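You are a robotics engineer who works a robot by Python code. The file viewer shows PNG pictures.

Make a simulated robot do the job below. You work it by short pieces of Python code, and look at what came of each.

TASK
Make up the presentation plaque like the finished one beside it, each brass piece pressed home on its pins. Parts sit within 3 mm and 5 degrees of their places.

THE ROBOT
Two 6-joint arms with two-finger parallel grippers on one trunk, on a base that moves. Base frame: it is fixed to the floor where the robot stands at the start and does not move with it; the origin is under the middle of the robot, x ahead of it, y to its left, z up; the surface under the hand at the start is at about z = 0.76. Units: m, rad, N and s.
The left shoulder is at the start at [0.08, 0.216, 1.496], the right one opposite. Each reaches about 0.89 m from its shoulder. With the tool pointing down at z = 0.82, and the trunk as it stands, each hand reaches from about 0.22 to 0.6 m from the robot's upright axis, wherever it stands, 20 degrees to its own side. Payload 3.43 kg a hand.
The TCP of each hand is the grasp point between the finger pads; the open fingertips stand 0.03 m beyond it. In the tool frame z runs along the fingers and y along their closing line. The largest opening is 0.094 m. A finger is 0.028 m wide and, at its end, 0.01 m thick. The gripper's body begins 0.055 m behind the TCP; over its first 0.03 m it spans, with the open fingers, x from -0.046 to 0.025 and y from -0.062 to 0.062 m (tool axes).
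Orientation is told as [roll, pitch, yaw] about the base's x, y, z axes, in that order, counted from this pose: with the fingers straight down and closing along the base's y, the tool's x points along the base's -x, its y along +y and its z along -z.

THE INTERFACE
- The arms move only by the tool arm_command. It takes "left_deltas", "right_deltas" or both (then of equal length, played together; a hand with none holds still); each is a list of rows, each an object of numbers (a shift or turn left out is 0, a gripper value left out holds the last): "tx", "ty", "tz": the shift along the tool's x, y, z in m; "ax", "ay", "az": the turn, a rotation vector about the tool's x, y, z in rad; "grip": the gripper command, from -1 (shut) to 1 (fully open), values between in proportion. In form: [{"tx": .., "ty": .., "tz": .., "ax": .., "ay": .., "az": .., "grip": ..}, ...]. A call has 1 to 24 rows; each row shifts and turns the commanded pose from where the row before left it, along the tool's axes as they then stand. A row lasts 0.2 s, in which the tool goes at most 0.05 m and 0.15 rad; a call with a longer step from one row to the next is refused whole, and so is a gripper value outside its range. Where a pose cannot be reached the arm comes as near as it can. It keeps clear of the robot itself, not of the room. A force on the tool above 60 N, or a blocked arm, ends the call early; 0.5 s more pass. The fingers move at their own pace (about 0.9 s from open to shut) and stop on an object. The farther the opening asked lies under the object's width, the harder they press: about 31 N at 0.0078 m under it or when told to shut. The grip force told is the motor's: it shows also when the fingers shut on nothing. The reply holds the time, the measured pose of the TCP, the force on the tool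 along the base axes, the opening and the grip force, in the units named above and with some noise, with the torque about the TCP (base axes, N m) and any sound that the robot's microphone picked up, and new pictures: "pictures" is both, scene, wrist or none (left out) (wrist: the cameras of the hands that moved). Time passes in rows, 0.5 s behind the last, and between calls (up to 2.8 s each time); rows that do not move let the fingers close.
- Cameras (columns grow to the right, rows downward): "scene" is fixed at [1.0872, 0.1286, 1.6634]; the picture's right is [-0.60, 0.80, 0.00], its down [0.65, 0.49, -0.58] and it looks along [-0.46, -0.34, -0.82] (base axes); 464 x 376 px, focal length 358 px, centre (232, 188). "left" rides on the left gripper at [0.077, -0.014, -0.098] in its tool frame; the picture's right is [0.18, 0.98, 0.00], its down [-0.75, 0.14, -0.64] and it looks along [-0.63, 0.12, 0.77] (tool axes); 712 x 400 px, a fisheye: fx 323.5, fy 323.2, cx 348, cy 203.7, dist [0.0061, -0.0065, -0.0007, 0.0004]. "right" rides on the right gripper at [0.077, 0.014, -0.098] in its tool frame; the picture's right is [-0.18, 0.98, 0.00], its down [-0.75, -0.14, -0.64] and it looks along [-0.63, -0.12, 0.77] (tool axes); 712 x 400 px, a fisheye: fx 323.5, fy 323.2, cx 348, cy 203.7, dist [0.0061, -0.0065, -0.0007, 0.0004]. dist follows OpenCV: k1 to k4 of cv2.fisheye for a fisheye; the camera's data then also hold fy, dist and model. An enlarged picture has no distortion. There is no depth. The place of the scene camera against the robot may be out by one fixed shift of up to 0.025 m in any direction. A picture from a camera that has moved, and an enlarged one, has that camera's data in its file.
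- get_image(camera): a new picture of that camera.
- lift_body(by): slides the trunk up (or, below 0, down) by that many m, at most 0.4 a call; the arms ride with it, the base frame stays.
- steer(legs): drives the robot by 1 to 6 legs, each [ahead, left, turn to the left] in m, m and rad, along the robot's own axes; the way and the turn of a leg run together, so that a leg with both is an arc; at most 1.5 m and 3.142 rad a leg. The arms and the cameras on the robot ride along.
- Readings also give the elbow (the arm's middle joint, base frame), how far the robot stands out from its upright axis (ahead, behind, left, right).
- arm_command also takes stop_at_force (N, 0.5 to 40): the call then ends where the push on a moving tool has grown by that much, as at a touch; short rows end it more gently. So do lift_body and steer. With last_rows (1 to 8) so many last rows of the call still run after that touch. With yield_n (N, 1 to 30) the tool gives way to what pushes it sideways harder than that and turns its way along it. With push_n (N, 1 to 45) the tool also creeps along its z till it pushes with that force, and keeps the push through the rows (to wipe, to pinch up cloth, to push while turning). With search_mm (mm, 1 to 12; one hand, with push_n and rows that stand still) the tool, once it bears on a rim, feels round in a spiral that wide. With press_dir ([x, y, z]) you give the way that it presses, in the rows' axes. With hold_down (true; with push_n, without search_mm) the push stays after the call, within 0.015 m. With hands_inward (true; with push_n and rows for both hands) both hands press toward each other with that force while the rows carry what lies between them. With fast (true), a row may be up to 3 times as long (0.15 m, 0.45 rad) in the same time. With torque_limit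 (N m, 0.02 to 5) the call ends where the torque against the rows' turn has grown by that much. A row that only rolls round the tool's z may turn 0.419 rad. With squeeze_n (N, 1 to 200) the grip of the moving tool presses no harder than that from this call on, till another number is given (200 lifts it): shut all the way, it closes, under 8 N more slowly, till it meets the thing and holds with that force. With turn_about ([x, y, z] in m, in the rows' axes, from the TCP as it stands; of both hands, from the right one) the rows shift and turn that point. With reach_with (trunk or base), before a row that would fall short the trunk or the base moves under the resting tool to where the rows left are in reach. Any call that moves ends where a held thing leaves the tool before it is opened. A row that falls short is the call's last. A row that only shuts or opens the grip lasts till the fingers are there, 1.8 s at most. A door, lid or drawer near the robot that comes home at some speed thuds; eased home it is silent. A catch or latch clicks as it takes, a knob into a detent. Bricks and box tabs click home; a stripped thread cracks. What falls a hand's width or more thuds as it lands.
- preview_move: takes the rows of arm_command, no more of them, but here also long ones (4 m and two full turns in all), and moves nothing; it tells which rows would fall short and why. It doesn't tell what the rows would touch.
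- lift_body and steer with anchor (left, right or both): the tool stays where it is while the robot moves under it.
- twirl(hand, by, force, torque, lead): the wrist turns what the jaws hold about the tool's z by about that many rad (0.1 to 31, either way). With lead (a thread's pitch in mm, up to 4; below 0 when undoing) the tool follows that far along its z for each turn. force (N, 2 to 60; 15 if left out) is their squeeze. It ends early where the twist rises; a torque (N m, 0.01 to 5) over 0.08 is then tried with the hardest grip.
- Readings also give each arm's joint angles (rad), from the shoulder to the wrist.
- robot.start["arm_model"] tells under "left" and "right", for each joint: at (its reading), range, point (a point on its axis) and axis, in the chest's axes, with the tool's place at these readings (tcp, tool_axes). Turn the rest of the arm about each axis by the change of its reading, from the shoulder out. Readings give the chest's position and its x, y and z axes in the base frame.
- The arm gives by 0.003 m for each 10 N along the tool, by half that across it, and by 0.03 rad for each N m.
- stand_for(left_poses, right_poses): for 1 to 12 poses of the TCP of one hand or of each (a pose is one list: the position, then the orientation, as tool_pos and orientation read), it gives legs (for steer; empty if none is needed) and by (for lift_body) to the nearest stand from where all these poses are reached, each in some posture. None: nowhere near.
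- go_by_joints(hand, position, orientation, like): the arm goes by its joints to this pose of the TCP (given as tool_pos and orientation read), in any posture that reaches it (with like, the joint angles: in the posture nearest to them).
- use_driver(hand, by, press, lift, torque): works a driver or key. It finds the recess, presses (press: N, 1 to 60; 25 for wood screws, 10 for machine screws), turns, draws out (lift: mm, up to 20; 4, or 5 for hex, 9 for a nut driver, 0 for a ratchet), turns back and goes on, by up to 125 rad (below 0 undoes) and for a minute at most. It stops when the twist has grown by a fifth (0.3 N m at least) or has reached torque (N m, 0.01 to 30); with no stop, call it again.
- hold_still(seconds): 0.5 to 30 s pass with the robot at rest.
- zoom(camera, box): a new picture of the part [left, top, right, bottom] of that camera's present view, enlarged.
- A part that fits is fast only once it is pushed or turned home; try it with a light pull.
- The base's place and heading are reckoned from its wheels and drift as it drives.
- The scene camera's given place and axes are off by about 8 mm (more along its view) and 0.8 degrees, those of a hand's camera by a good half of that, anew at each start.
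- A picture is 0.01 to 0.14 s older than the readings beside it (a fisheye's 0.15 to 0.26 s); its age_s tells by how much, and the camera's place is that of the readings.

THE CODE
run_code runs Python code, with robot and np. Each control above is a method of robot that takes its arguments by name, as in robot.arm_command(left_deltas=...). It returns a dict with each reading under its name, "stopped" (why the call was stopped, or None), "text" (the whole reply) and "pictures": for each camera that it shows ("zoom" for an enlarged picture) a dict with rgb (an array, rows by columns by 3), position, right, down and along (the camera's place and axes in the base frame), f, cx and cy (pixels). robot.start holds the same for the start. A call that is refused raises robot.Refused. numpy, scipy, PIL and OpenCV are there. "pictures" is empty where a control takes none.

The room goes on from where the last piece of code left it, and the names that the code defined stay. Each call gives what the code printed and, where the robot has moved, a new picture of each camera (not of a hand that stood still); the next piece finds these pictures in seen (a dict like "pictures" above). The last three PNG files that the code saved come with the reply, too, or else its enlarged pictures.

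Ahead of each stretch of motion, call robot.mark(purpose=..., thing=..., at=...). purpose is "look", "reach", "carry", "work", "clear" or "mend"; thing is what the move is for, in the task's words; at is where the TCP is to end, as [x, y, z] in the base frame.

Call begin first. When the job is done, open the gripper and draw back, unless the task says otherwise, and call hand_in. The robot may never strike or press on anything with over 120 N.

Request:
begin()

```text
The code runs in /workdir/runs/start0.
t: 0.0
left_tool_pos: [0.5991, 0.2191, 1.0733]
left_orientation: [0.0, -0.001, -0.001]
left_ft_force: [-0.4, -0.3, -0.2]
left_moment: [0.01, -0.01, 0.01]
left_gripper_width: 0.0938
left_grasp_force: 0.1
left_joint angles: [0.007, 0.513, 0.0, 1.431, 0.0, -1.944, -0.007]
left_elbow: [0.2903, 0.2163, 1.1966]
right_tool_pos: [0.4153, -0.2003, 1.0278]
right_orientation: [0.0, 0.0, 0.0]
right_ft_force: [0.1, 0.5, 0.2]
right_moment: [0.04, -0.01, 0.02]
right_gripper_width: 0.0939
right_grasp_force: 0.1
right_joint angles: [-0.047, -0.014, 0.0, 2.019, 0.0, -2.005, 0.047]
right_elbow: [0.1143, -0.2121, 1.1343]
trunk travel left (down, up): [-0.827, 0.013]
robot x, y, heading: [-0.0007, -0.0009, 0.001]
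stands out: [0.645, 0.332, 0.305, 0.304]
chest position: [0.0008, 0.001, 1.4945]
chest axes: [[1.0, 0.0, -0.0002], [0.0, 1.0, 0.0], [0.0002, 0.0, 1.0]]
at 0 s; pictures: scene, right, left
```

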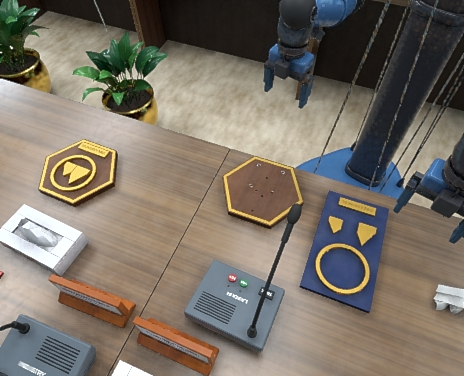

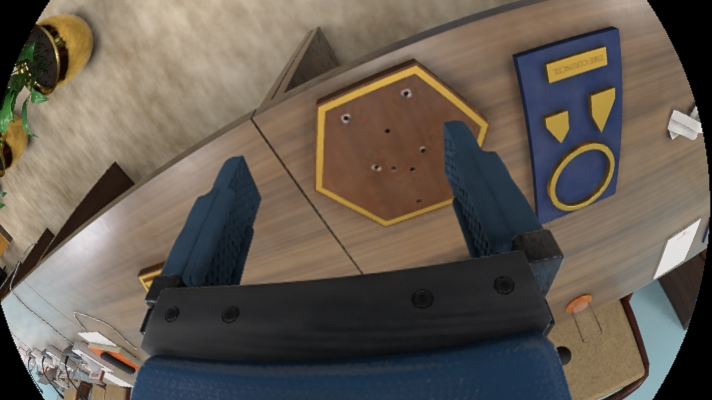

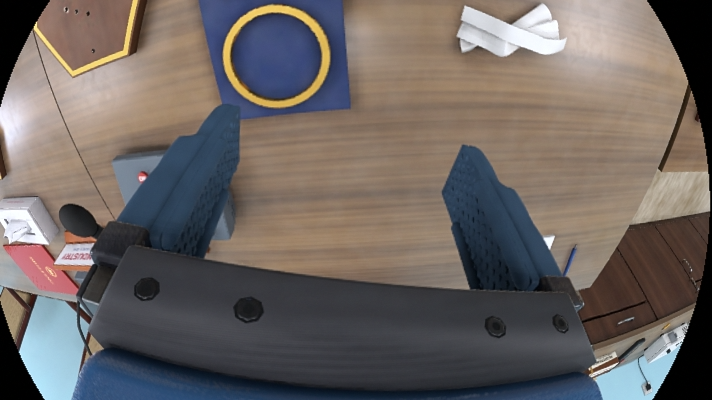

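```python
from PIL import Image
import cv2, json
print(robot.start.keys())
for k,v in robot.start['pictures'].items():
    print(k,{a:(b if a!='rgb' else b.shape) for a,b in v.items()})
def save(p,name):
    Image.fromarray(p['rgb']).save(name)
Z={}
def zm(cam,box,name):
    r=robot.zoom(camera=cam,box=box)
    p=r['pictures']['zoom']; Z[name]=p; save(p,name+'.png')
    print(name,{a:(b if a!='rgb' else b.shape) for a,b in p.items()})
    return p
zm('scene',[30,125,130,215],'s_fin')
zm('scene',[215,145,315,235],'s_emp')
zm('scene',[285,180,395,320],'s_pad')
```

```text
dict_keys(['stopped', 'text', 't', 'left_tool_pos', 'left_orientation', 'left_ft_force', 'left_moment', 'left_gripper_width', 'left_grasp_force', 'left_joint angles', 'left_elbow', 'right_tool_pos', 'right_orientation', 'right_ft_force', 'right_moment', 'right_gripper_width', 'right_grasp_force', 'right_joint angles', 'right_elbow', 'trunk travel left (down, up)', 'robot x, y, heading', 'stands out', 'chest position', 'chest axes', 'pictures', 'arm_model'])
scene {'position': array([1.0872, 0.1286, 1.6634]), 'right': array([-0.5983,  0.8013,  0.    ]), 'down': array([ 0.6547,  0.4888, -0.5765]), 'along': array([-0.462 , -0.3449, -0.8171]), 'f': 358.3, 'cx': 232.0, 'cy': 188.0, 'age_s': 0.056, 'rgb': (376, 464, 3)}
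right {'position': array([ 0.3376, -0.1839,  1.1242]), 'right': array([1.830e-01, 9.831e-01, 1.000e-04]), 'down': array([ 0.753 , -0.1402,  0.6429]), 'along': array([ 0.6321, -0.1176, -0.7659]), 'f': 323.5, 'cx': 348.0, 'cy': 203.7, 'fy': 323.2, 'dist': array([ 0.0061, -0.0065, -0.0007,  0.0004]), 'model': 'fisheye', 'age_s': 0.221, 'rgb': (400, 712, 3)}
left {'position': array([0.5221, 0.2055, 1.1709]), 'right': array([-1.839e-01,  9.829e-01,  9.000e-04]), 'down': array([0.7537, 0.1405, 0.6421]), 'along': array([ 0.631 ,  0.1188, -0.7667]), 'f': 323.5, 'cx': 348.0, 'cy': 203.7, 'fy': 323.2, 'dist': array([ 0.0061, -0.0065, -0.0007,  0.0004]), 'model': 'fisheye', 'age_s': 0.189, 'rgb': (400, 712, 3)}
s_fin {'position': array([1.0872, 0.1286, 1.6634]), 'right': array([-0.5983,  0.8013,  0.    ]), 'down': array([ 0.6547,  0.4888, -0.5765]), 'along': array([-0.462 , -0.3449, -0.8171]), 'f': 1496.8, 'cx': 867.0, 'cy': 263.2, 'age_s': 0.056, 'rgb': (376, 464, 3)}
s_emp {'position': array([1.0872, 0.1286, 1.6634]), 'right': array([-0.5983,  0.8013,  0.    ]), 'down': array([ 0.6547,  0.4888, -0.5765]), 'along': array([-0.462 , -0.3449, -0.8171]), 'f': 1496.8, 'cx': 94.1, 'cy': 179.6, 'age_s': 0.056, 'rgb': (376, 464, 3)}
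s_pad {'position': array([1.0872, 0.1286, 1.6634]), 'right': array([-0.5983,  0.8013,  0.    ]), 'down': array([ 0.6547,  0.4888, -0.5765]), 'along': array([-0.462 , -0.3449, -0.8171]), 'f': 962.2, 'cx': -58.1, 'cy': 21.5, 'age_s': 0.056, 'rgb': (376, 464, 3)}
at 0 s; pictures: s_fin.png, s_emp.png, s_pad.png
```

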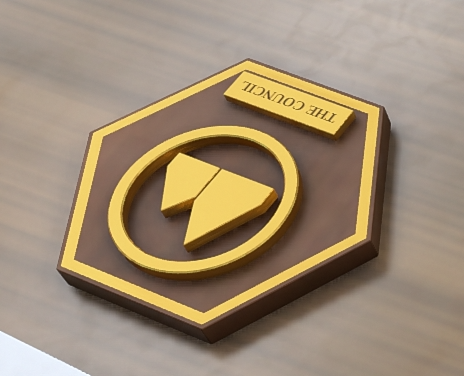

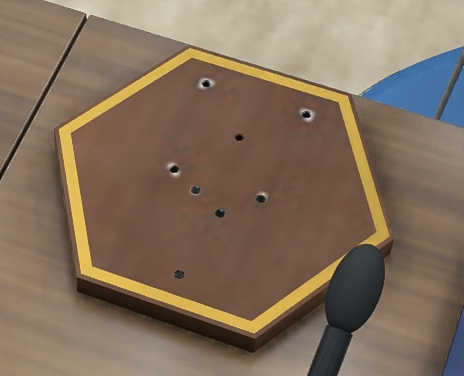

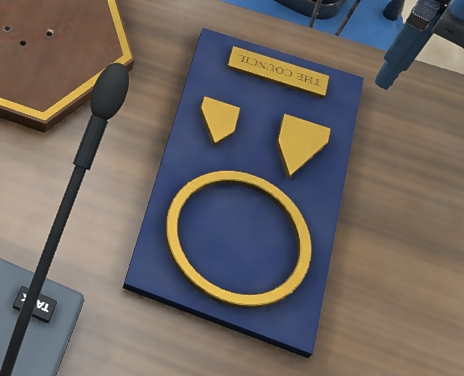

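```python
zm('right',[300,45,500,235],'r_emp')
zm('right',[500,15,640,125],'r_pad1')
zm('right',[500,100,640,230],'r_pad2')
```

```text
r_emp {'position': array([ 0.3376, -0.1839,  1.1242]), 'right': array([1.830e-01, 9.831e-01, 1.000e-04]), 'down': array([ 0.753 , -0.1402,  0.6429]), 'along': array([ 0.6321, -0.1176, -0.7659]), 'f': 988.6, 'cx': 160.7, 'cy': 591.9, 'age_s': 0.221, 'rgb': (712, 712, 3)}
r_pad1 {'position': array([ 0.3376, -0.1839,  1.1242]), 'right': array([1.830e-01, 9.831e-01, 1.000e-04]), 'down': array([ 0.753 , -0.1402,  0.6429]), 'along': array([ 0.6321, -0.1176, -0.7659]), 'f': 683.1, 'cx': -354.1, 'cy': 792.3, 'age_s': 0.221, 'rgb': (712, 712, 3)}
r_pad2 {'position': array([ 0.3376, -0.1839,  1.1242]), 'right': array([1.830e-01, 9.831e-01, 1.000e-04]), 'down': array([ 0.753 , -0.1402,  0.6429]), 'along': array([ 0.6321, -0.1176, -0.7659]), 'f': 855.9, 'cx': -435.3, 'cy': 510.7, 'age_s': 0.221, 'rgb': (712, 712, 3)}
at 0 s; pictures: r_emp.png, r_pad1.png, r_pad2.png
```

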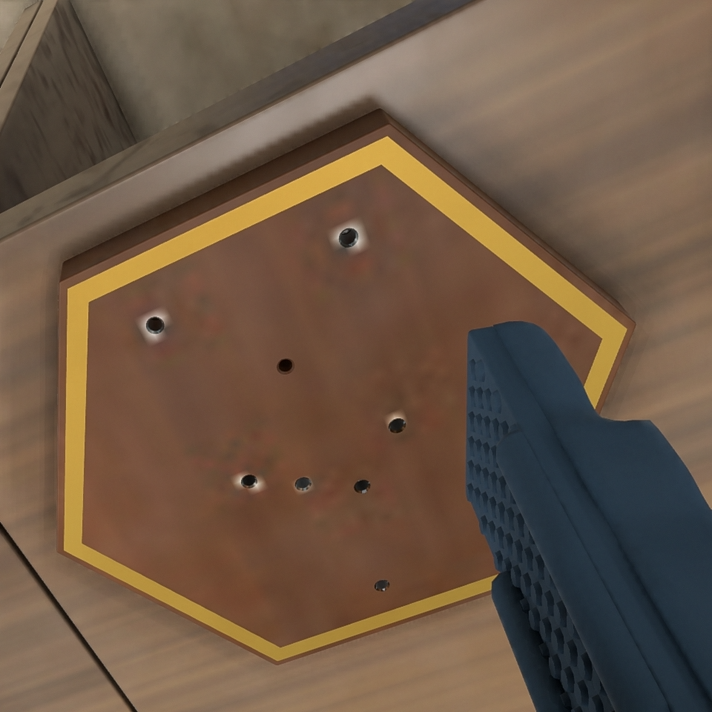

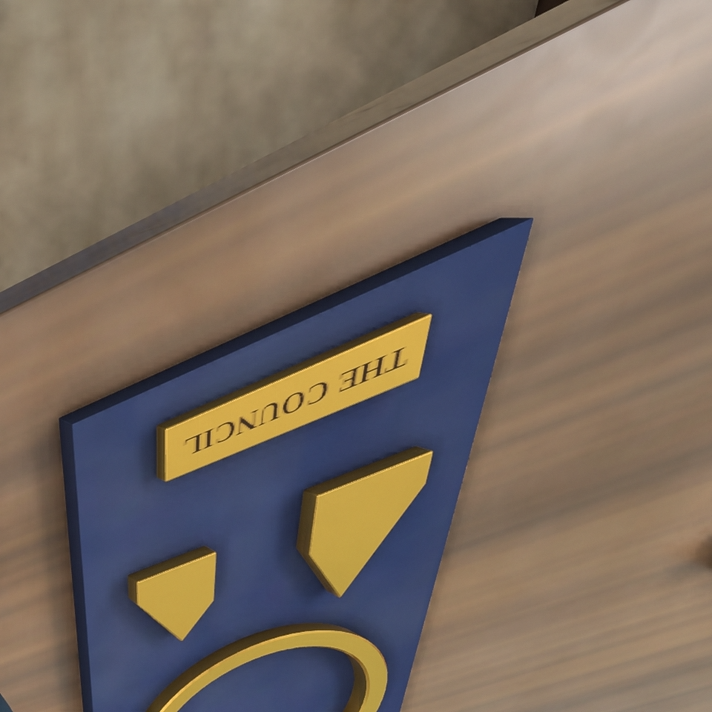

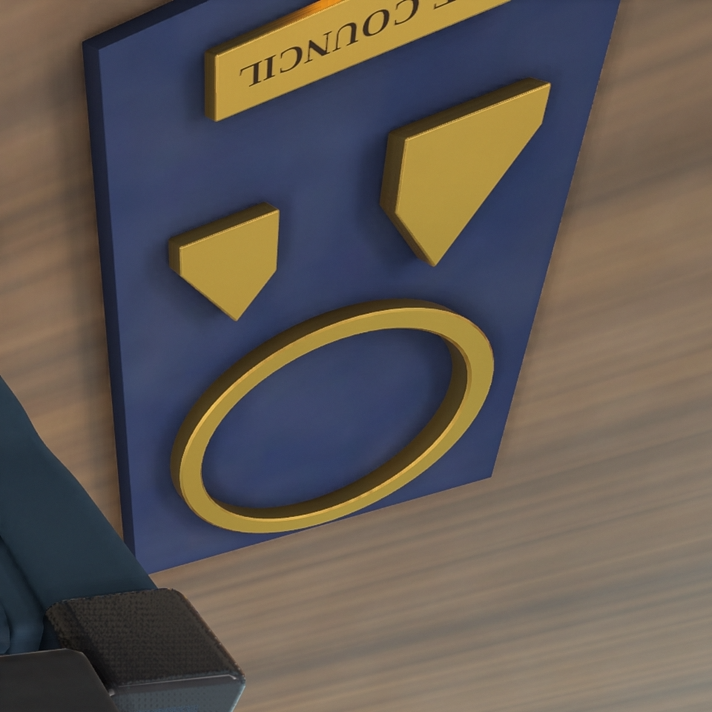

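```python
zm('scene',[45,145,105,195],'s_fin2')
zm('scene',[320,192,388,248],'s_pad2')
zm('left',[190,0,370,130],'l_ring')
```

```text
s_fin2 {'position': array([1.0872, 0.1286, 1.6634]), 'right': array([-0.5983,  0.8013,  0.    ]), 'down': array([ 0.6547,  0.4888, -0.5765]), 'along': array([-0.462 , -0.3449, -0.8171]), 'f': 2694.2, 'cx': 1412.6, 'cy': 323.4, 'age_s': 0.056, 'rgb': (376, 464, 3)}
s_pad2 {'position': array([1.0872, 0.1286, 1.6634]), 'right': array([-0.5983,  0.8013,  0.    ]), 'down': array([ 0.6547,  0.4888, -0.5765]), 'along': array([-0.462 , -0.3449, -0.8171]), 'f': 2405.6, 'cx': -587.1, 'cy': -26.9, 'age_s': 0.056, 'rgb': (376, 464, 3)}
l_ring {'position': array([0.5221, 0.2055, 1.1709]), 'right': array([-1.839e-01,  9.829e-01,  9.000e-04]), 'down': array([0.7537, 0.1405, 0.6421]), 'along': array([ 0.631 ,  0.1188, -0.7667]), 'f': 1010.6, 'cx': 632.4, 'cy': 881.6, 'age_s': 0.189, 'rgb': (712, 712, 3)}
at 0 s; pictures: s_fin2.png, s_pad2.png, l_ring.png
```

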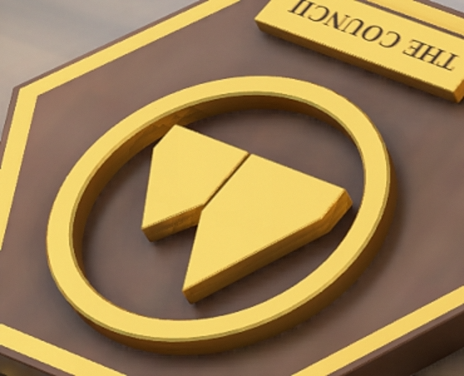

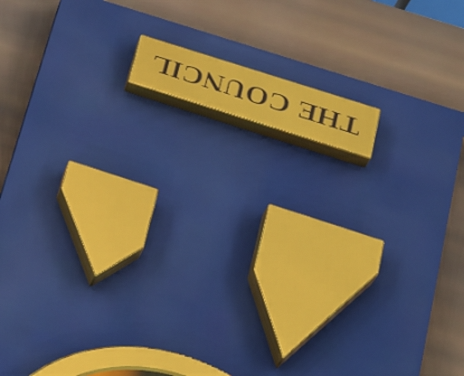

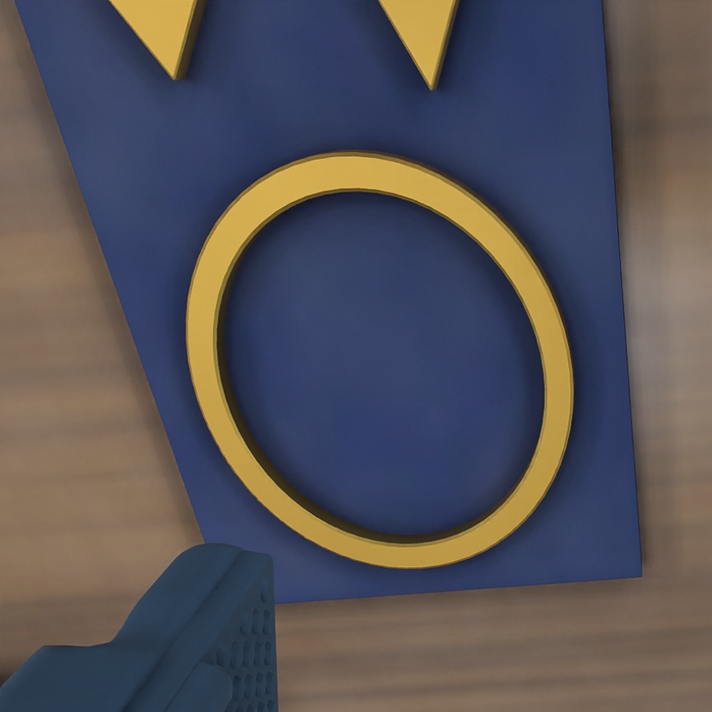

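```python
from scipy.spatial.transform import Rotation as Rot
from scipy.optimize import least_squares
def Rc(p): return np.array([p['right'],p['down'],p['along']]).T
def ray(p,uv):
    uv=np.atleast_2d(np.array(uv,float))
    if p.get('model')=='fisheye':
        K=np.array([[p['f'],0,p['cx']],[0,p['fy'],p['cy']],[0,0,1]])
        x=(uv[:,0]-p['cx'])/p['f']; y=(uv[:,1]-p['cy'])/p['fy']
        td=np.hypot(x,y); t=td.copy(); k=p['dist']
        for i in range(10):
            t=td/(1+k[0]*t**2+k[1]*t**4+k[2]*t**6+k[3]*t**8)
        s=np.sin(t)/np.maximum(td,1e-9)
        d=np.c_[x*s,y*s,np.cos(t)]
    else:
        d=np.c_[(uv[:,0]-p['cx'])/p['f'],(uv[:,1]-p['cy'])/p['f'],np.ones(len(uv))]
    d=d@Rc(p).T
    return d/np.linalg.norm(d,axis=1)[:,None]
def onz(p,uv,z):
    d=ray(p,uv); t=(z-p['position'][2])/d[:,2]
    return p['position']+d*t[:,None]
def proj(p,X):
    X=np.atleast_2d(X); c=(X-p['position'])@Rc(p)
    if p.get('model')=='fisheye':
        r=np.hypot(c[:,0],c[:,1]); t=np.arctan2(r,c[:,2]); k=p['dist']
        td=t*(1+k[0]*t**2+k[1]*t**4+k[2]*t**6+k[3]*t**8)
        return np.c_[p['cx']+p['f']*td*c[:,0]/r,p['cy']+p['fy']*td*c[:,1]/r]
    return np.c_[p['cx']+p['f']*c[:,0]/c[:,2],p['cy']+p['f']*c[:,1]/c[:,2]]
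def tri(obs):
    A=np.zeros((3,3));b=np.zeros(3)
    for p,uv in obs:
        d=ray(p,uv)[0]; M=np.eye(3)-np.outer(d,d); A+=M;b+=M@p['position']
    X=np.linalg.solve(A,b)
    return X,[np.linalg.norm(np.cross(X-p['position'],ray(p,uv)[0])) for p,uv in obs]
def ortho(p,c,half,z,n=800):
    # image up = +x, image left = +y
    s=np.linspace(half,-half,n); xx,yy=np.meshgrid(c[0]+s,c[1]+s,indexing='ij')
    uv=proj(p,np.c_[xx.ravel(),yy.ravel(),np.full(n*n,z)]).astype(np.float32).reshape(n,n,2)
    return cv2.remap(p['rgb'],uv[...,0],uv[...,1],cv2.INTER_CUBIC)
hs=[(206,83.5),(306.5,114.5),(239,137.5),(174,169),(195.5,190),(220,213),(261,198.5),(179,274)]
hr=[(155,325),(348,237.5),(285,365.5),(249,481.5),(303.5,484.5),(362,486.5),(397,425),(381.5,585.5)]
for a,b in zip(hs,hr):
    X,e=tri([(Z['s_emp'],a),(Z['r_emp'],b)]); print(X.round(4),np.round(e,4))
print('tips')
print(tri([(Z['r_pad2'],(236,321)),(Z['l_ring'],(175,79))]))
print(tri([(Z['r_pad2'],(434,266)),(Z['l_ring'],(431,90))]))
print(tri([(Z['r_pad2'],(236,321)),(Z['s_pad2'],(93,277))]))
print(tri([(Z['r_pad2'],(434,266)),(Z['s_pad2'],(281,358))]))
print(tri([(Z['r_pad2'],(492,476)),(Z['l_ring'],(641,577))]))
```

```text
[ 0.4836 -0.2159  0.8059] [0.0032 0.0032]
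[ 0.4643 -0.1453  0.8056] [0.0006 0.0006]
[ 0.5082 -0.172   0.8026] [0.0016 0.0016]
[ 0.5573 -0.1925  0.8001] [0.0033 0.0033]
[ 0.5627 -0.171   0.7995] [0.0026 0.0026]
[ 0.5682 -0.1475  0.7986] [0.0018 0.0018]
[ 0.5416 -0.1321  0.7995] [0.0006 0.0006]
[ 0.6241 -0.1422  0.7952] [0.0025 0.0025]
tips
(array([0.56021025, 0.0717316 , 0.78638142]), [np.float64(0.0037303536527403948), np.float64(0.0037303536527402634)])
(array([0.54918722, 0.14669252, 0.78472907]), [np.float64(0.004027614209059592), np.float64(0.004027614209059503)])
(array([0.55602434, 0.06915368, 0.79559609]), [np.float64(0.005327822676927294), np.float64(0.005327822676927196)])
(array([0.54490469, 0.14456725, 0.79384888]), [np.float64(0.007324856717330976), np.float64(0.007324856717330777)])
(array([0.69095084, 0.23992822, 0.77221743]), [np.float64(0.001887306979924204), np.float64(0.001887306979924468)])
at 0 s; pictures: none, as the robot has not moved
```

```python
c1=onz(Z['s_fin'],(222,200),0.79)[0]; c2=onz(Z['s_emp'],(222,190),0.785)[0]; c3=onz(Z['s_pad'],(240,190),0.785)[0]
print(c1,c2,c3)
a=ortho(Z['s_fin'],c1,0.13,0.79,650); b=ortho(Z['s_emp'],c2,0.13,0.783,650)
Image.fromarray(np.hstack([a,b])).save('o1.png')
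Image.fromarray(ortho(Z['s_pad'],c3,0.18,0.78,900)).save('o2.png')
Image.fromarray(ortho(robot.start['pictures']['scene'],[0.6,-0.1],0.7,0.76,1000)).save('o3.png')
```

```text
[ 0.83179343 -0.65454269  0.79      ] [ 0.54313793 -0.16348498  0.785     ] [0.57750184 0.11802718 0.785     ]
at 0 s; pictures: o1.png, o2.png, o3.png
```

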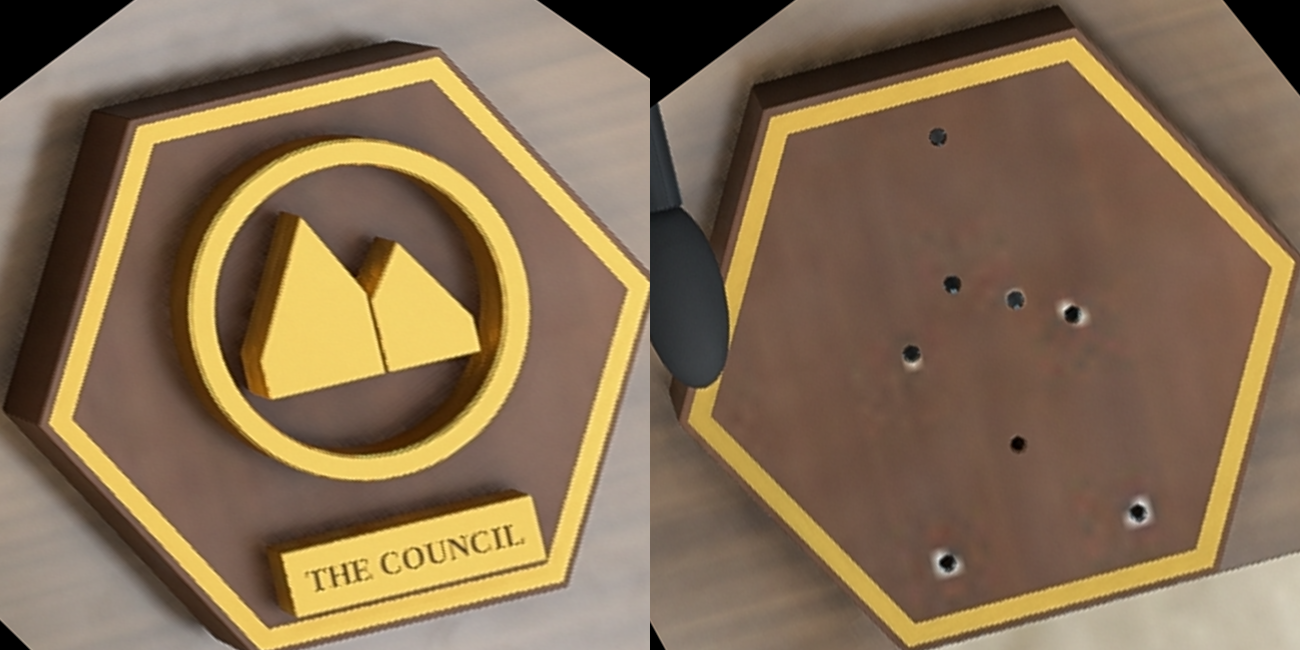

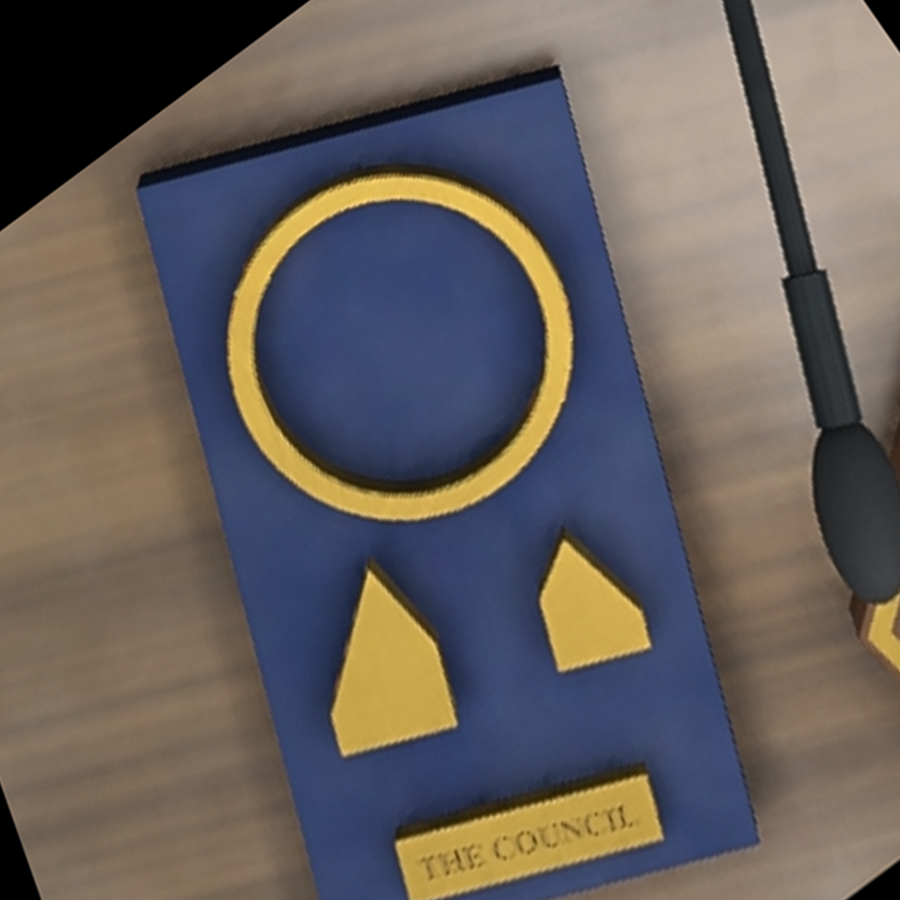

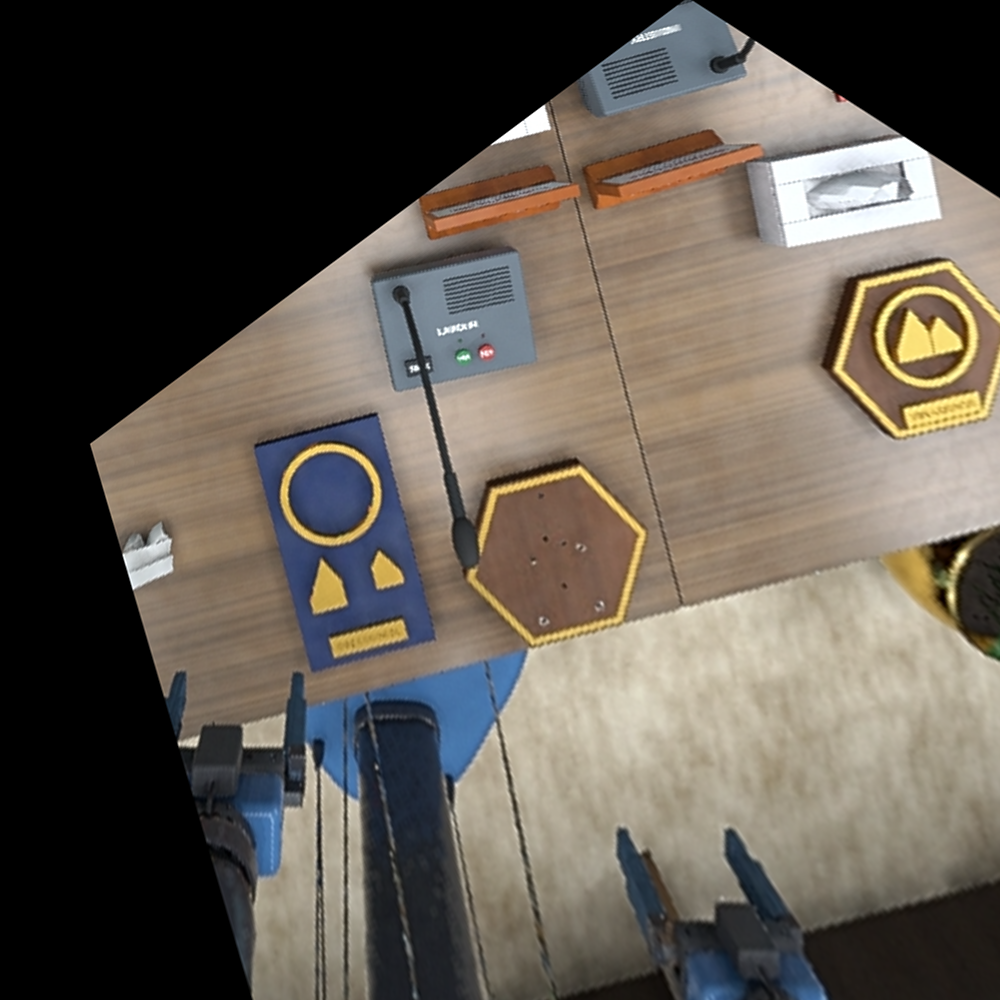

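```python
S0=robot.start['pictures']
print('mic head',tri([(S0['scene'],(294.5,213)),(S0['left'],(77,220))]))
print('mic base',onz(S0['scene'],(252,333),0.81))
print(json.dumps(robot.start['arm_model'],default=lambda o:o.tolist() if hasattr(o,'tolist') else str(o)))
print(onz(S0['scene'],[(228,149),(440,216),(100,103)],0.76))
for hand,poses in [('left',[[0.47,-0.18,0.81,0,0,0.26],[0.63,-0.145,0.81,0,0,0.26],[0.62,0.2,0.81,0,0,0.26],[0.43,0.07,0.81,0,0,0.26],[0.55,-0.16,0.81,0,0,0.26+1.57],[0.52,0.07,0.81,0,0,0.26+1.57]]),
                   ('left',[[0.55,-0.16,0.81,0,0,0.26-1.57],[0.52,0.07,0.81,0,0,0.26-1.57]]),
                   ('right',[[0.47,-0.18,0.81,0,0,0.26],[0.63,-0.145,0.81,0,0,0.26],[0.62,0.07,0.81,0,0,0.26],[0.43,0.07,0.81,0,0,0.26],[0.55,-0.16,0.81,0,0,0.26+1.57],[0.52,0.14,0.81,0,0,0.26+1.57]])]:
    r=robot.stand_for(**{hand+'_poses':poses}); print(hand,r['text'])
```

```text
mic head (array([0.70192352, 0.00460468, 1.02393988]), [np.float64(0.004183542240094359), np.float64(0.004183542240094359)])
mic base [[0.89997347 0.04543743 0.81      ]]
{"left": {"at": [0.00628, 0.51243, 0.0, 1.43117, 0.0, -1.9436, -0.00646], "range": [[-1.8675, 1.8675], [-1.15192, 2.16421], [0.0, 0.0], [0.03491, 2.56563], [-2.86234, 2.86234], [-2.00713, 2.00713], [-3.00197, 3.00197]], "point": [[0.0796, 0.2156, 0.1021], [0.0797, 0.2156, 0.0002], [0.133, 0.216, -0.0945], [0.2897, 0.217, -0.2975], [0.3978, 0.2176, -0.2949], [0.5989, 0.2189, -0.2162], [0.5989, 0.2189, -0.2862]], "axis": [[-0.0002, 0.0, 1.0], [0.0063, -1.0, 0.0], [0.0, 0.0, 0.0], [0.0063, -1.0, 0.0], [-0.9312, -0.0059, -0.3645], [0.0063, -1.0, 0.0], [-0.0002, 0.0, 1.0]], "slides": [false, false, false, false, false, false, false], "tcp": [0.5989, 0.2189, -0.4212], "tool_axes": [[-1.0, 0.0001, -0.0002], [0.0001, 1.0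, 0.0], [0.0002, 0.0, -1.0]]}, "right": {"at": [-0.04712, -0.01431, 0.0, 2.01952, 0.0, -2.00521, 0.0473], "range": [[-1.8675, 1.8675], [-1.15192, 2.16421], [0.0, 0.0], [0.03491, 2.56563], [-2.86234, 2.86234], [-2.00713, 2.00713], [-3.00197, 3.00197]], "point": [[0.0796, -0.2156, 0.1021], [0.0797, -0.2156, 0.0002], [0.0781, -0.2157, -0.1085], [0.1115, -0.2141, -0.3627], [0.2192, -0.2091, -0.3535], [0.4148, -0.1998, -0.2625], [0.4148, -0.1998, -0.3325]], "axis": [[0.0002, 0.0, -1.0], [0.0471, -0.9989, 0.0], [0.0, 0.0, 0.0], [0.0471, -0.9989, 0.0], [0.906, 0.0427, 0.4211], [0.0471, -0.9989, 0.0], [0.0002, 0.0, -1.0]], "slides": [false, false, false, false, false, false, false], "tcp": [0.4149, -0.1998, -0.4675], "tool_axes": [[-1.0, 0.0001, -0.0002], [0.0001, 1.0, 0.0], [0.0002, 0.0, -1.0]]}}
[[ 0.45657043 -0.35887842  0.76      ]
 [ 0.29276499  0.2946498   0.76      ]
 [ 0.56017004 -0.87535531  0.76      ]]
left legs: [[0.15, -0.15, 0.0]]
by: -0.2
left legs: [[0.15, -0.15, 0.0]]
by: -0.1
right legs: [[0.15, 0.075, 0.0]]
by: -0.2
at 0 s; pictures: scene
```

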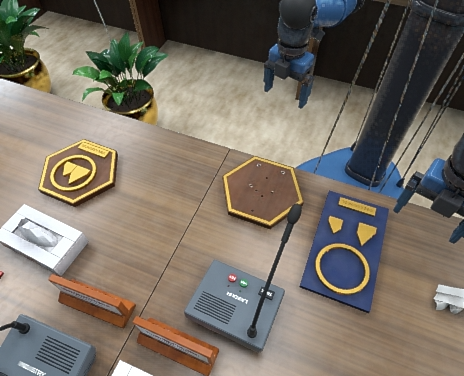

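```python
import os
def toolR(o): return Rot.from_euler('xyz',o).as_matrix()@np.diag([-1.,1,-1])
last=robot.start
def grab(cam,pts,box=None,margin=6,rep=1):
    """tiles of the present view of cam covering the 3D points pts"""
    r=robot.get_image(camera=cam); p=r['pictures'][cam]
    H,W=p['rgb'].shape[:2]
    uv=proj(p,np.array(pts)); lo=np.clip(uv.min(0)-margin,0,[W,H]); hi=np.clip(uv.max(0)+margin,0,[W,H])
    bw,bh=(76,62) if cam=='scene' else (box or 118,box or 118)
    nx=max(1,int(np.ceil((hi[0]-lo[0]-bw)/(bw*0.85)))+1); ny=max(1,int(np.ceil((hi[1]-lo[1]-bh)/(bh*0.85)))+1)
    xs=np.linspace(lo[0],hi[0]-bw,nx) if nx>1 else [(lo[0]+hi[0]-bw)/2]
    ys=np.linspace(lo[1],hi[1]-bh,ny) if ny>1 else [(lo[1]+hi[1]-bh)/2]
    T=[]
    for x in xs:
        for y in ys:
            x=int(np.clip(x,0,W-bw)); y=int(np.clip(y,0,H-bh))
            try: T.append(robot.zoom(camera=cam,box=[x,y,x+bw,y+bh])['pictures']['zoom'])
            except robot.Refused as e: print('refused',e)
    return dict(cam=cam,p=p,tiles=T,r=r)
def sample(V,X,tiles=None):
    out=np.zeros((len(X),3),np.float32); w=np.zeros(len(X),np.float32)
    for t in (tiles or [V['p']]+V['tiles']):
        uv=proj(t,X)-0.5*0; H,W=t['rgb'].shape[:2]
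        front=((X-t['position'])@t['along'])>0
        ww=np.clip(np.minimum(np.minimum(uv[:,0],W-1-uv[:,0]),np.minimum(uv[:,1],H-1-uv[:,1]))/20,0,1)*front*(1e-4 if t is V['p'] else 1)
        m=np.where(ww>0)[0]
        if len(m)==0: continue
        n=len(m); pad=(-n)%1000
        q=np.vstack([uv[m],np.zeros((pad,2))]).astype(np.float32).reshape(-1,1000,2)
        c=cv2.remap(t['rgb'],q[...,0],q[...,1],cv2.INTER_LINEAR).reshape(-1,3)[:n]
        out[m]+=c*ww[m,None]; w[m]+=ww[m]
    return out/np.maximum(w,1e-12)[:,None]
def orthoV(V,c,half,z,n=900,yaw=0):
    s=np.linspace(half,-half,n); a,b=np.meshgrid(s,s,indexing='ij')
    cs,sn=np.cos(yaw),np.sin(yaw)
    X=np.c_[c[0]+cs*a.ravel()-sn*b.ravel(),c[1]+sn*a.ravel()+cs*b.ravel(),np.full(n*n,z)]
    return np.clip(sample(V,X),0,255).astype(np.uint8).reshape(n,n,3)
def sq(c,h,z): return [[c[0]+i*h,c[1]+j*h,z] for i in(-1,0,1) for j in(-1,0,1)]
def circ(c,h,z): return [[c[0]+h*np.cos(a),c[1]+h*np.sin(a),z] for a in np.linspace(0,6.28,16)]
VW={}
VW['s_fin']=grab('scene',circ([0.825,-0.66],0.135,0.785))
VW['s_emp']=grab('scene',circ([0.54,-0.165],0.135,0.78))
VW['s_pad']=grab('scene',circ([0.62,0.14],0.12,0.775)+circ([0.46,0.095],0.12,0.775))
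VW['r0']=grab('right',circ([0.55,-0.165],0.135,0.785)+circ([0.62,0.14],0.1,0.785)+circ([0.46,0.095],0.1,0.785))
VW['l0']=grab('left',circ([0.62,0.14],0.11,0.785)+circ([0.58,-0.14],0.08,0.785))
print({k:len(v['tiles']) for k,v in VW.items()})
print(VW['r0']['r'].keys()); print(VW['r0']['r']['text'])
Image.fromarray(orthoV(VW['s_fin'],[0.825,-0.66],0.14,0.78,1120,0.26)).save('o1.png')
Image.fromarray(orthoV(VW['r0'],[0.55,-0.165],0.14,0.785,1120,0.26)).save('o2.png')
Image.fromarray(orthoV(VW['s_pad'],[0.54,0.115],0.17,0.78,1120,0.26)).save('o3.png')
```

```text
{'s_fin': 4, 's_emp': 4, 's_pad': 6, 'r0': 12, 'l0': 8}
dict_keys(['stopped', 'text', 'taken', 'pictures'])
taken
at 0 s; pictures: o1.png, o2.png, o3.png
```

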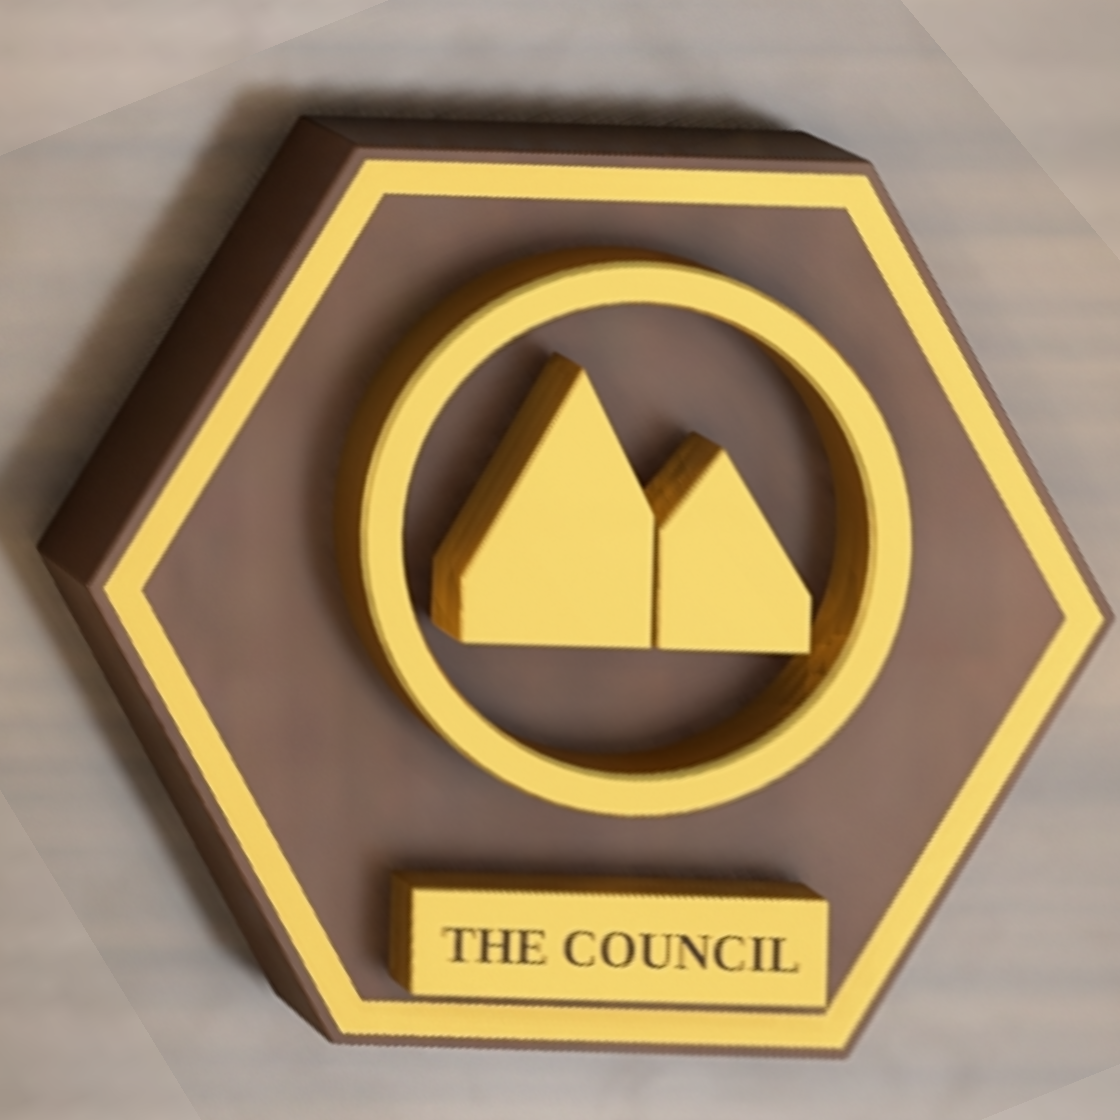

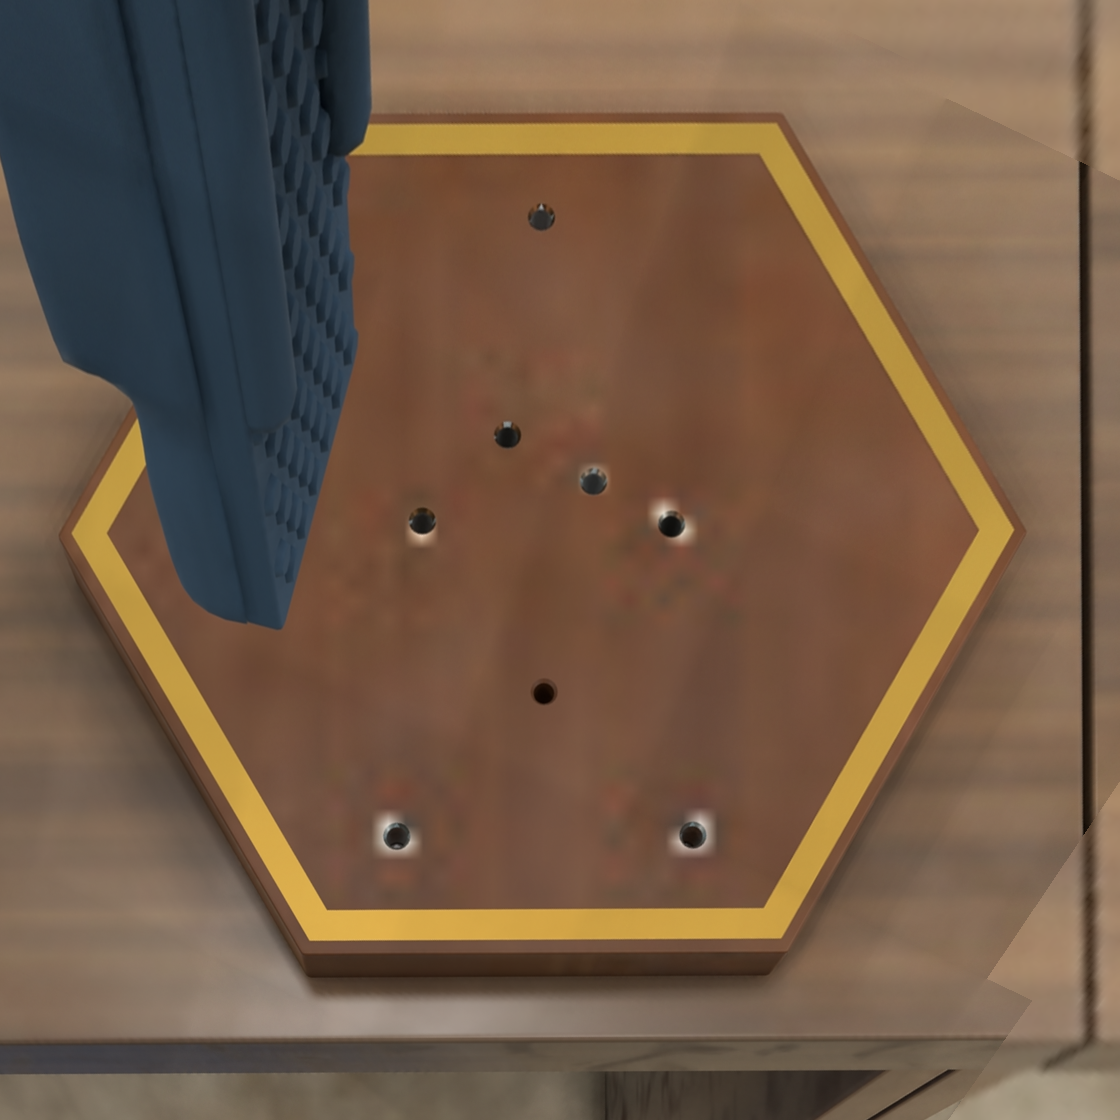

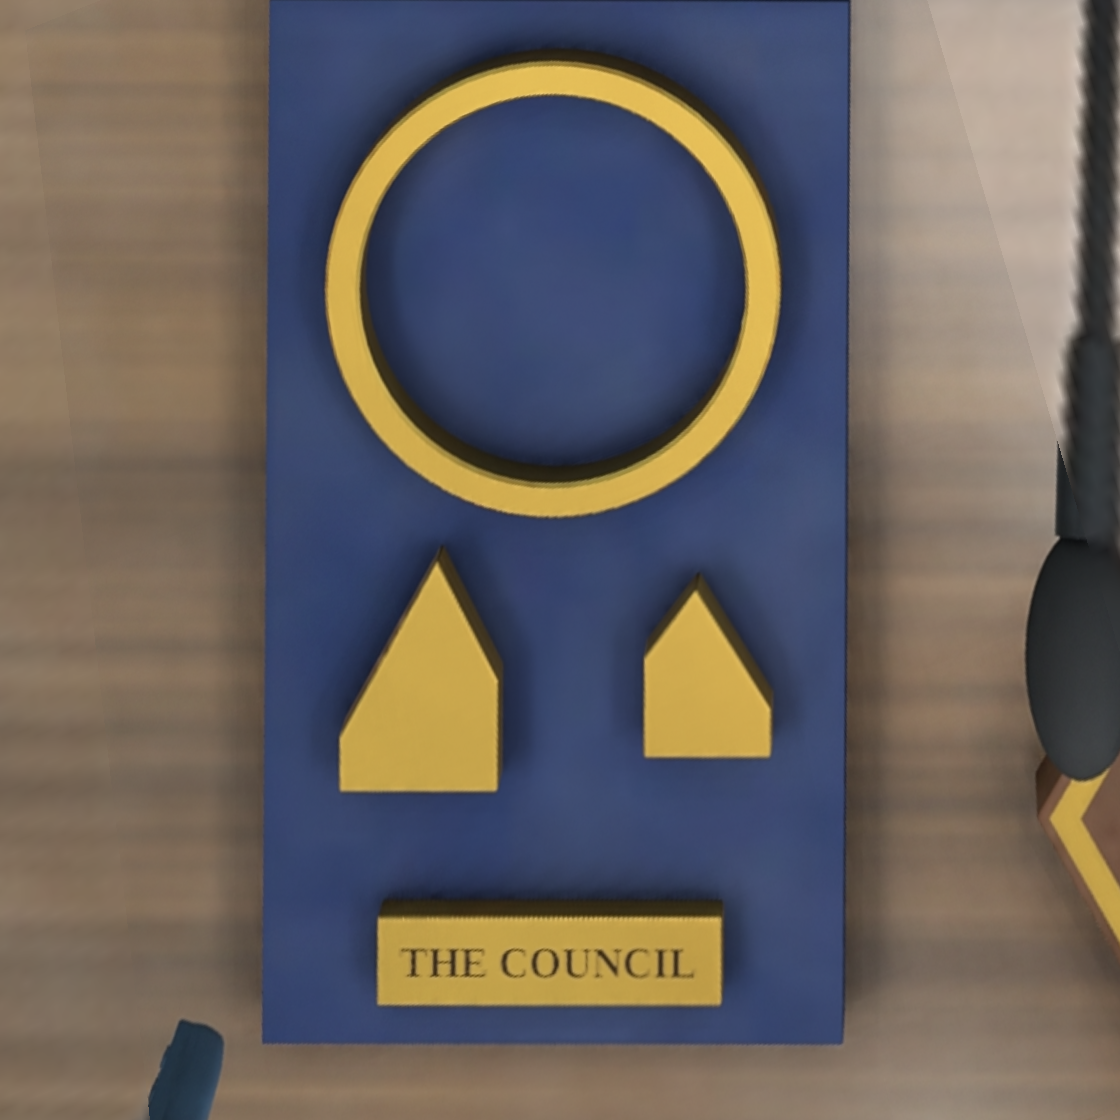

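```python
from scipy.spatial.transform import Slerp
def pose(hand,r=None):
    r=r or last
    return np.array(r[hand+'_tool_pos'],float),toolR(r[hand+'_orientation'])
def Ryaw(y,roll=0,pitch=0): return toolR([roll,pitch,y])
def rows_from(p0,R0,Ps,Rs,grips=None):
    rows=[];p,R=p0,R0
    for i,(q,Q) in enumerate(zip(Ps,Rs)):
        t=R.T@(q-p); a=Rot.from_matrix(R.T@Q).as_rotvec()
        row=dict(tx=float(t[0]),ty=float(t[1]),tz=float(t[2]),ax=float(a[0]),ay=float(a[1]),az=float(a[2]))
        if grips is not None and grips[i] is not None: row['grip']=float(grips[i])
        rows.append(row); p,R=q,Q
    return rows
def path(hand,way,R1=None,n=None,step=0.04,astep=0.12,grip=None,grip_at=0,start=None,ease=0.5,rspan=(0,1),blend=0.03):
    p0,R0=start or pose(hand)
    R1=R0 if R1 is None else R1
    W=[p0]+[np.array(w,float) for w in way]
    pts=[W[0]]
    for i in range(1,len(W)-1):
        a,b,c=W[i-1],W[i],W[i+1]
        la,lc=np.linalg.norm(a-b),np.linalg.norm(c-b)
        A=b+(a-b)*min(0.5,blend/max(la,1e-9)); C=b+(c-b)*min(0.5,blend/max(lc,1e-9))
        for t in np.linspace(0,1,12): pts.append((1-t)**2*A+2*t*(1-t)*b+t*t*C)
    pts.append(W[-1]); pts=np.array(pts)
    s=np.r_[0,np.cumsum(np.linalg.norm(np.diff(pts,axis=0),axis=1)+1e-12)]
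    ang=Rot.from_matrix(R0.T@R1).magnitude()
    pk=1+0.5*ease
    if n is None: n=int(max(1,np.ceil(s[-1]*pk/step),np.ceil(ang*pk/astep/(rspan[1]-rspan[0]))))
    t=np.arange(1,n+1)/n; f=(1-ease)*t+ease*(3*t*t-2*t**3)
    Ps=np.c_[[np.interp(f*s[-1],s,pts[:,k]) for k in range(3)]].T
    fr=np.clip((f-rspan[0])/(rspan[1]-rspan[0]),0,1)
    Rs=Slerp([0,1],Rot.from_matrix([R0,R1]))(fr).as_matrix()
    g=[None]*n
    if grip is not None: g[min(grip_at,n-1)]=grip
    return rows_from(p0,R0,Ps,Rs,g)
def G(w): return float(np.clip(w/0.094*2-1,-1,1))
LOG=[]
def do(r,show=True):
    global last
    last=r; LOG.append({k:v for k,v in r.items() if k!='pictures'})
    if show: print(r['text'])
    return r
for k in ('r0','l0'): VW[k]['st']=robot.start
rr=path('right',[[0.49,0.139,1.03]],Ryaw(0.26),n=11)
ll=path('left',[[0.48,0.44,1.05]],Ryaw(-0.25),n=9)+[{'tx':0.0}]*2
print(robot.preview_move(left_deltas=ll,right_deltas=rr)['text'])
```

```text
every row is in reach
at 0 s; pictures: scene
```

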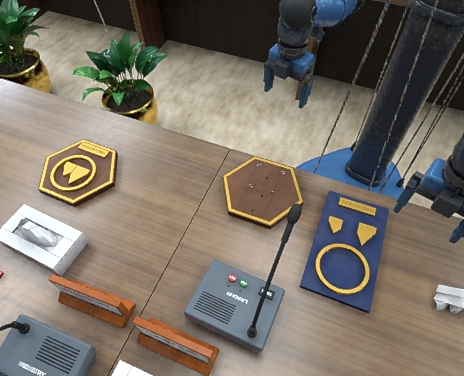

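```python
robot.mark(purpose='reach',thing='big brass peak',at=[0.49,0.139,0.805])
do(robot.arm_command(left_deltas=ll,right_deltas=rr))
VW['r1']=grab('right',circ([0.55,-0.165],0.135,0.78)+circ([0.63,0.14],0.1,0.78)+circ([0.47,0.095],0.1,0.78)); VW['r1']['st']=last
print(len(VW['r1']['tiles']))
Image.fromarray(orthoV(VW['r1'],[0.555,0.115],0.17,0.778,1120,0.26)).save('o1.png')
Image.fromarray(orthoV(VW['r0'],[0.555,0.115],0.17,0.778,1120,0.26)).save('o2.png')
Image.fromarray(orthoV(VW['l0'],[0.555,0.115],0.17,0.778,1120,0.26)).save('o3.png')
```

```text
t: 2.9
left_tool_pos: [0.4799, 0.4388, 1.0503]
left_orientation: [-0.002, 0.003, -0.248]
left_ft_force: [-0.1, -0.6, -0.1]
left_moment: [0.02, 0.0, 0.03]
left_gripper_width: 0.0938
left_grasp_force: 0.1
left_joint angles: [0.508, 0.328, 0.0, 1.646, -0.002, -1.977, -0.756]
left_elbow: [0.2137, 0.2883, 1.163]
right_tool_pos: [0.4906, 0.14, 1.0306]
right_orientation: [-0.001, -0.004, 0.257]
right_ft_force: [0.5, -0.9, -0.3]
right_moment: [0.02, 0.0, 0.02]
right_gripper_width: 0.0939
right_grasp_force: 0.0
right_joint angles: [-0.716, 0.56, 0.0, 1.215, -0.003, -1.772, 0.457]
right_elbow: [0.2469, -0.0695, 1.2098]
left joints allow a turn about the tool's z of: [2.094, -3.665]
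right joints allow a turn about the tool's z of: [2.443, -3.316]
trunk travel left (down, up): [-0.827, 0.013]
robot x, y, heading: [-0.0007, -0.0009, 0.001]
stands out: [0.544, 0.332, 0.502, 0.314]
chest position: [0.0007, 0.0011, 1.4945]
chest axes: [[1.0, 0.0, -0.0001], [0.0, 1.0, 0.0], [0.0001, 0.0, 1.0]]
12
at 3 s; pictures: scene, right, left, o1.png, o2.png, o3.png
```

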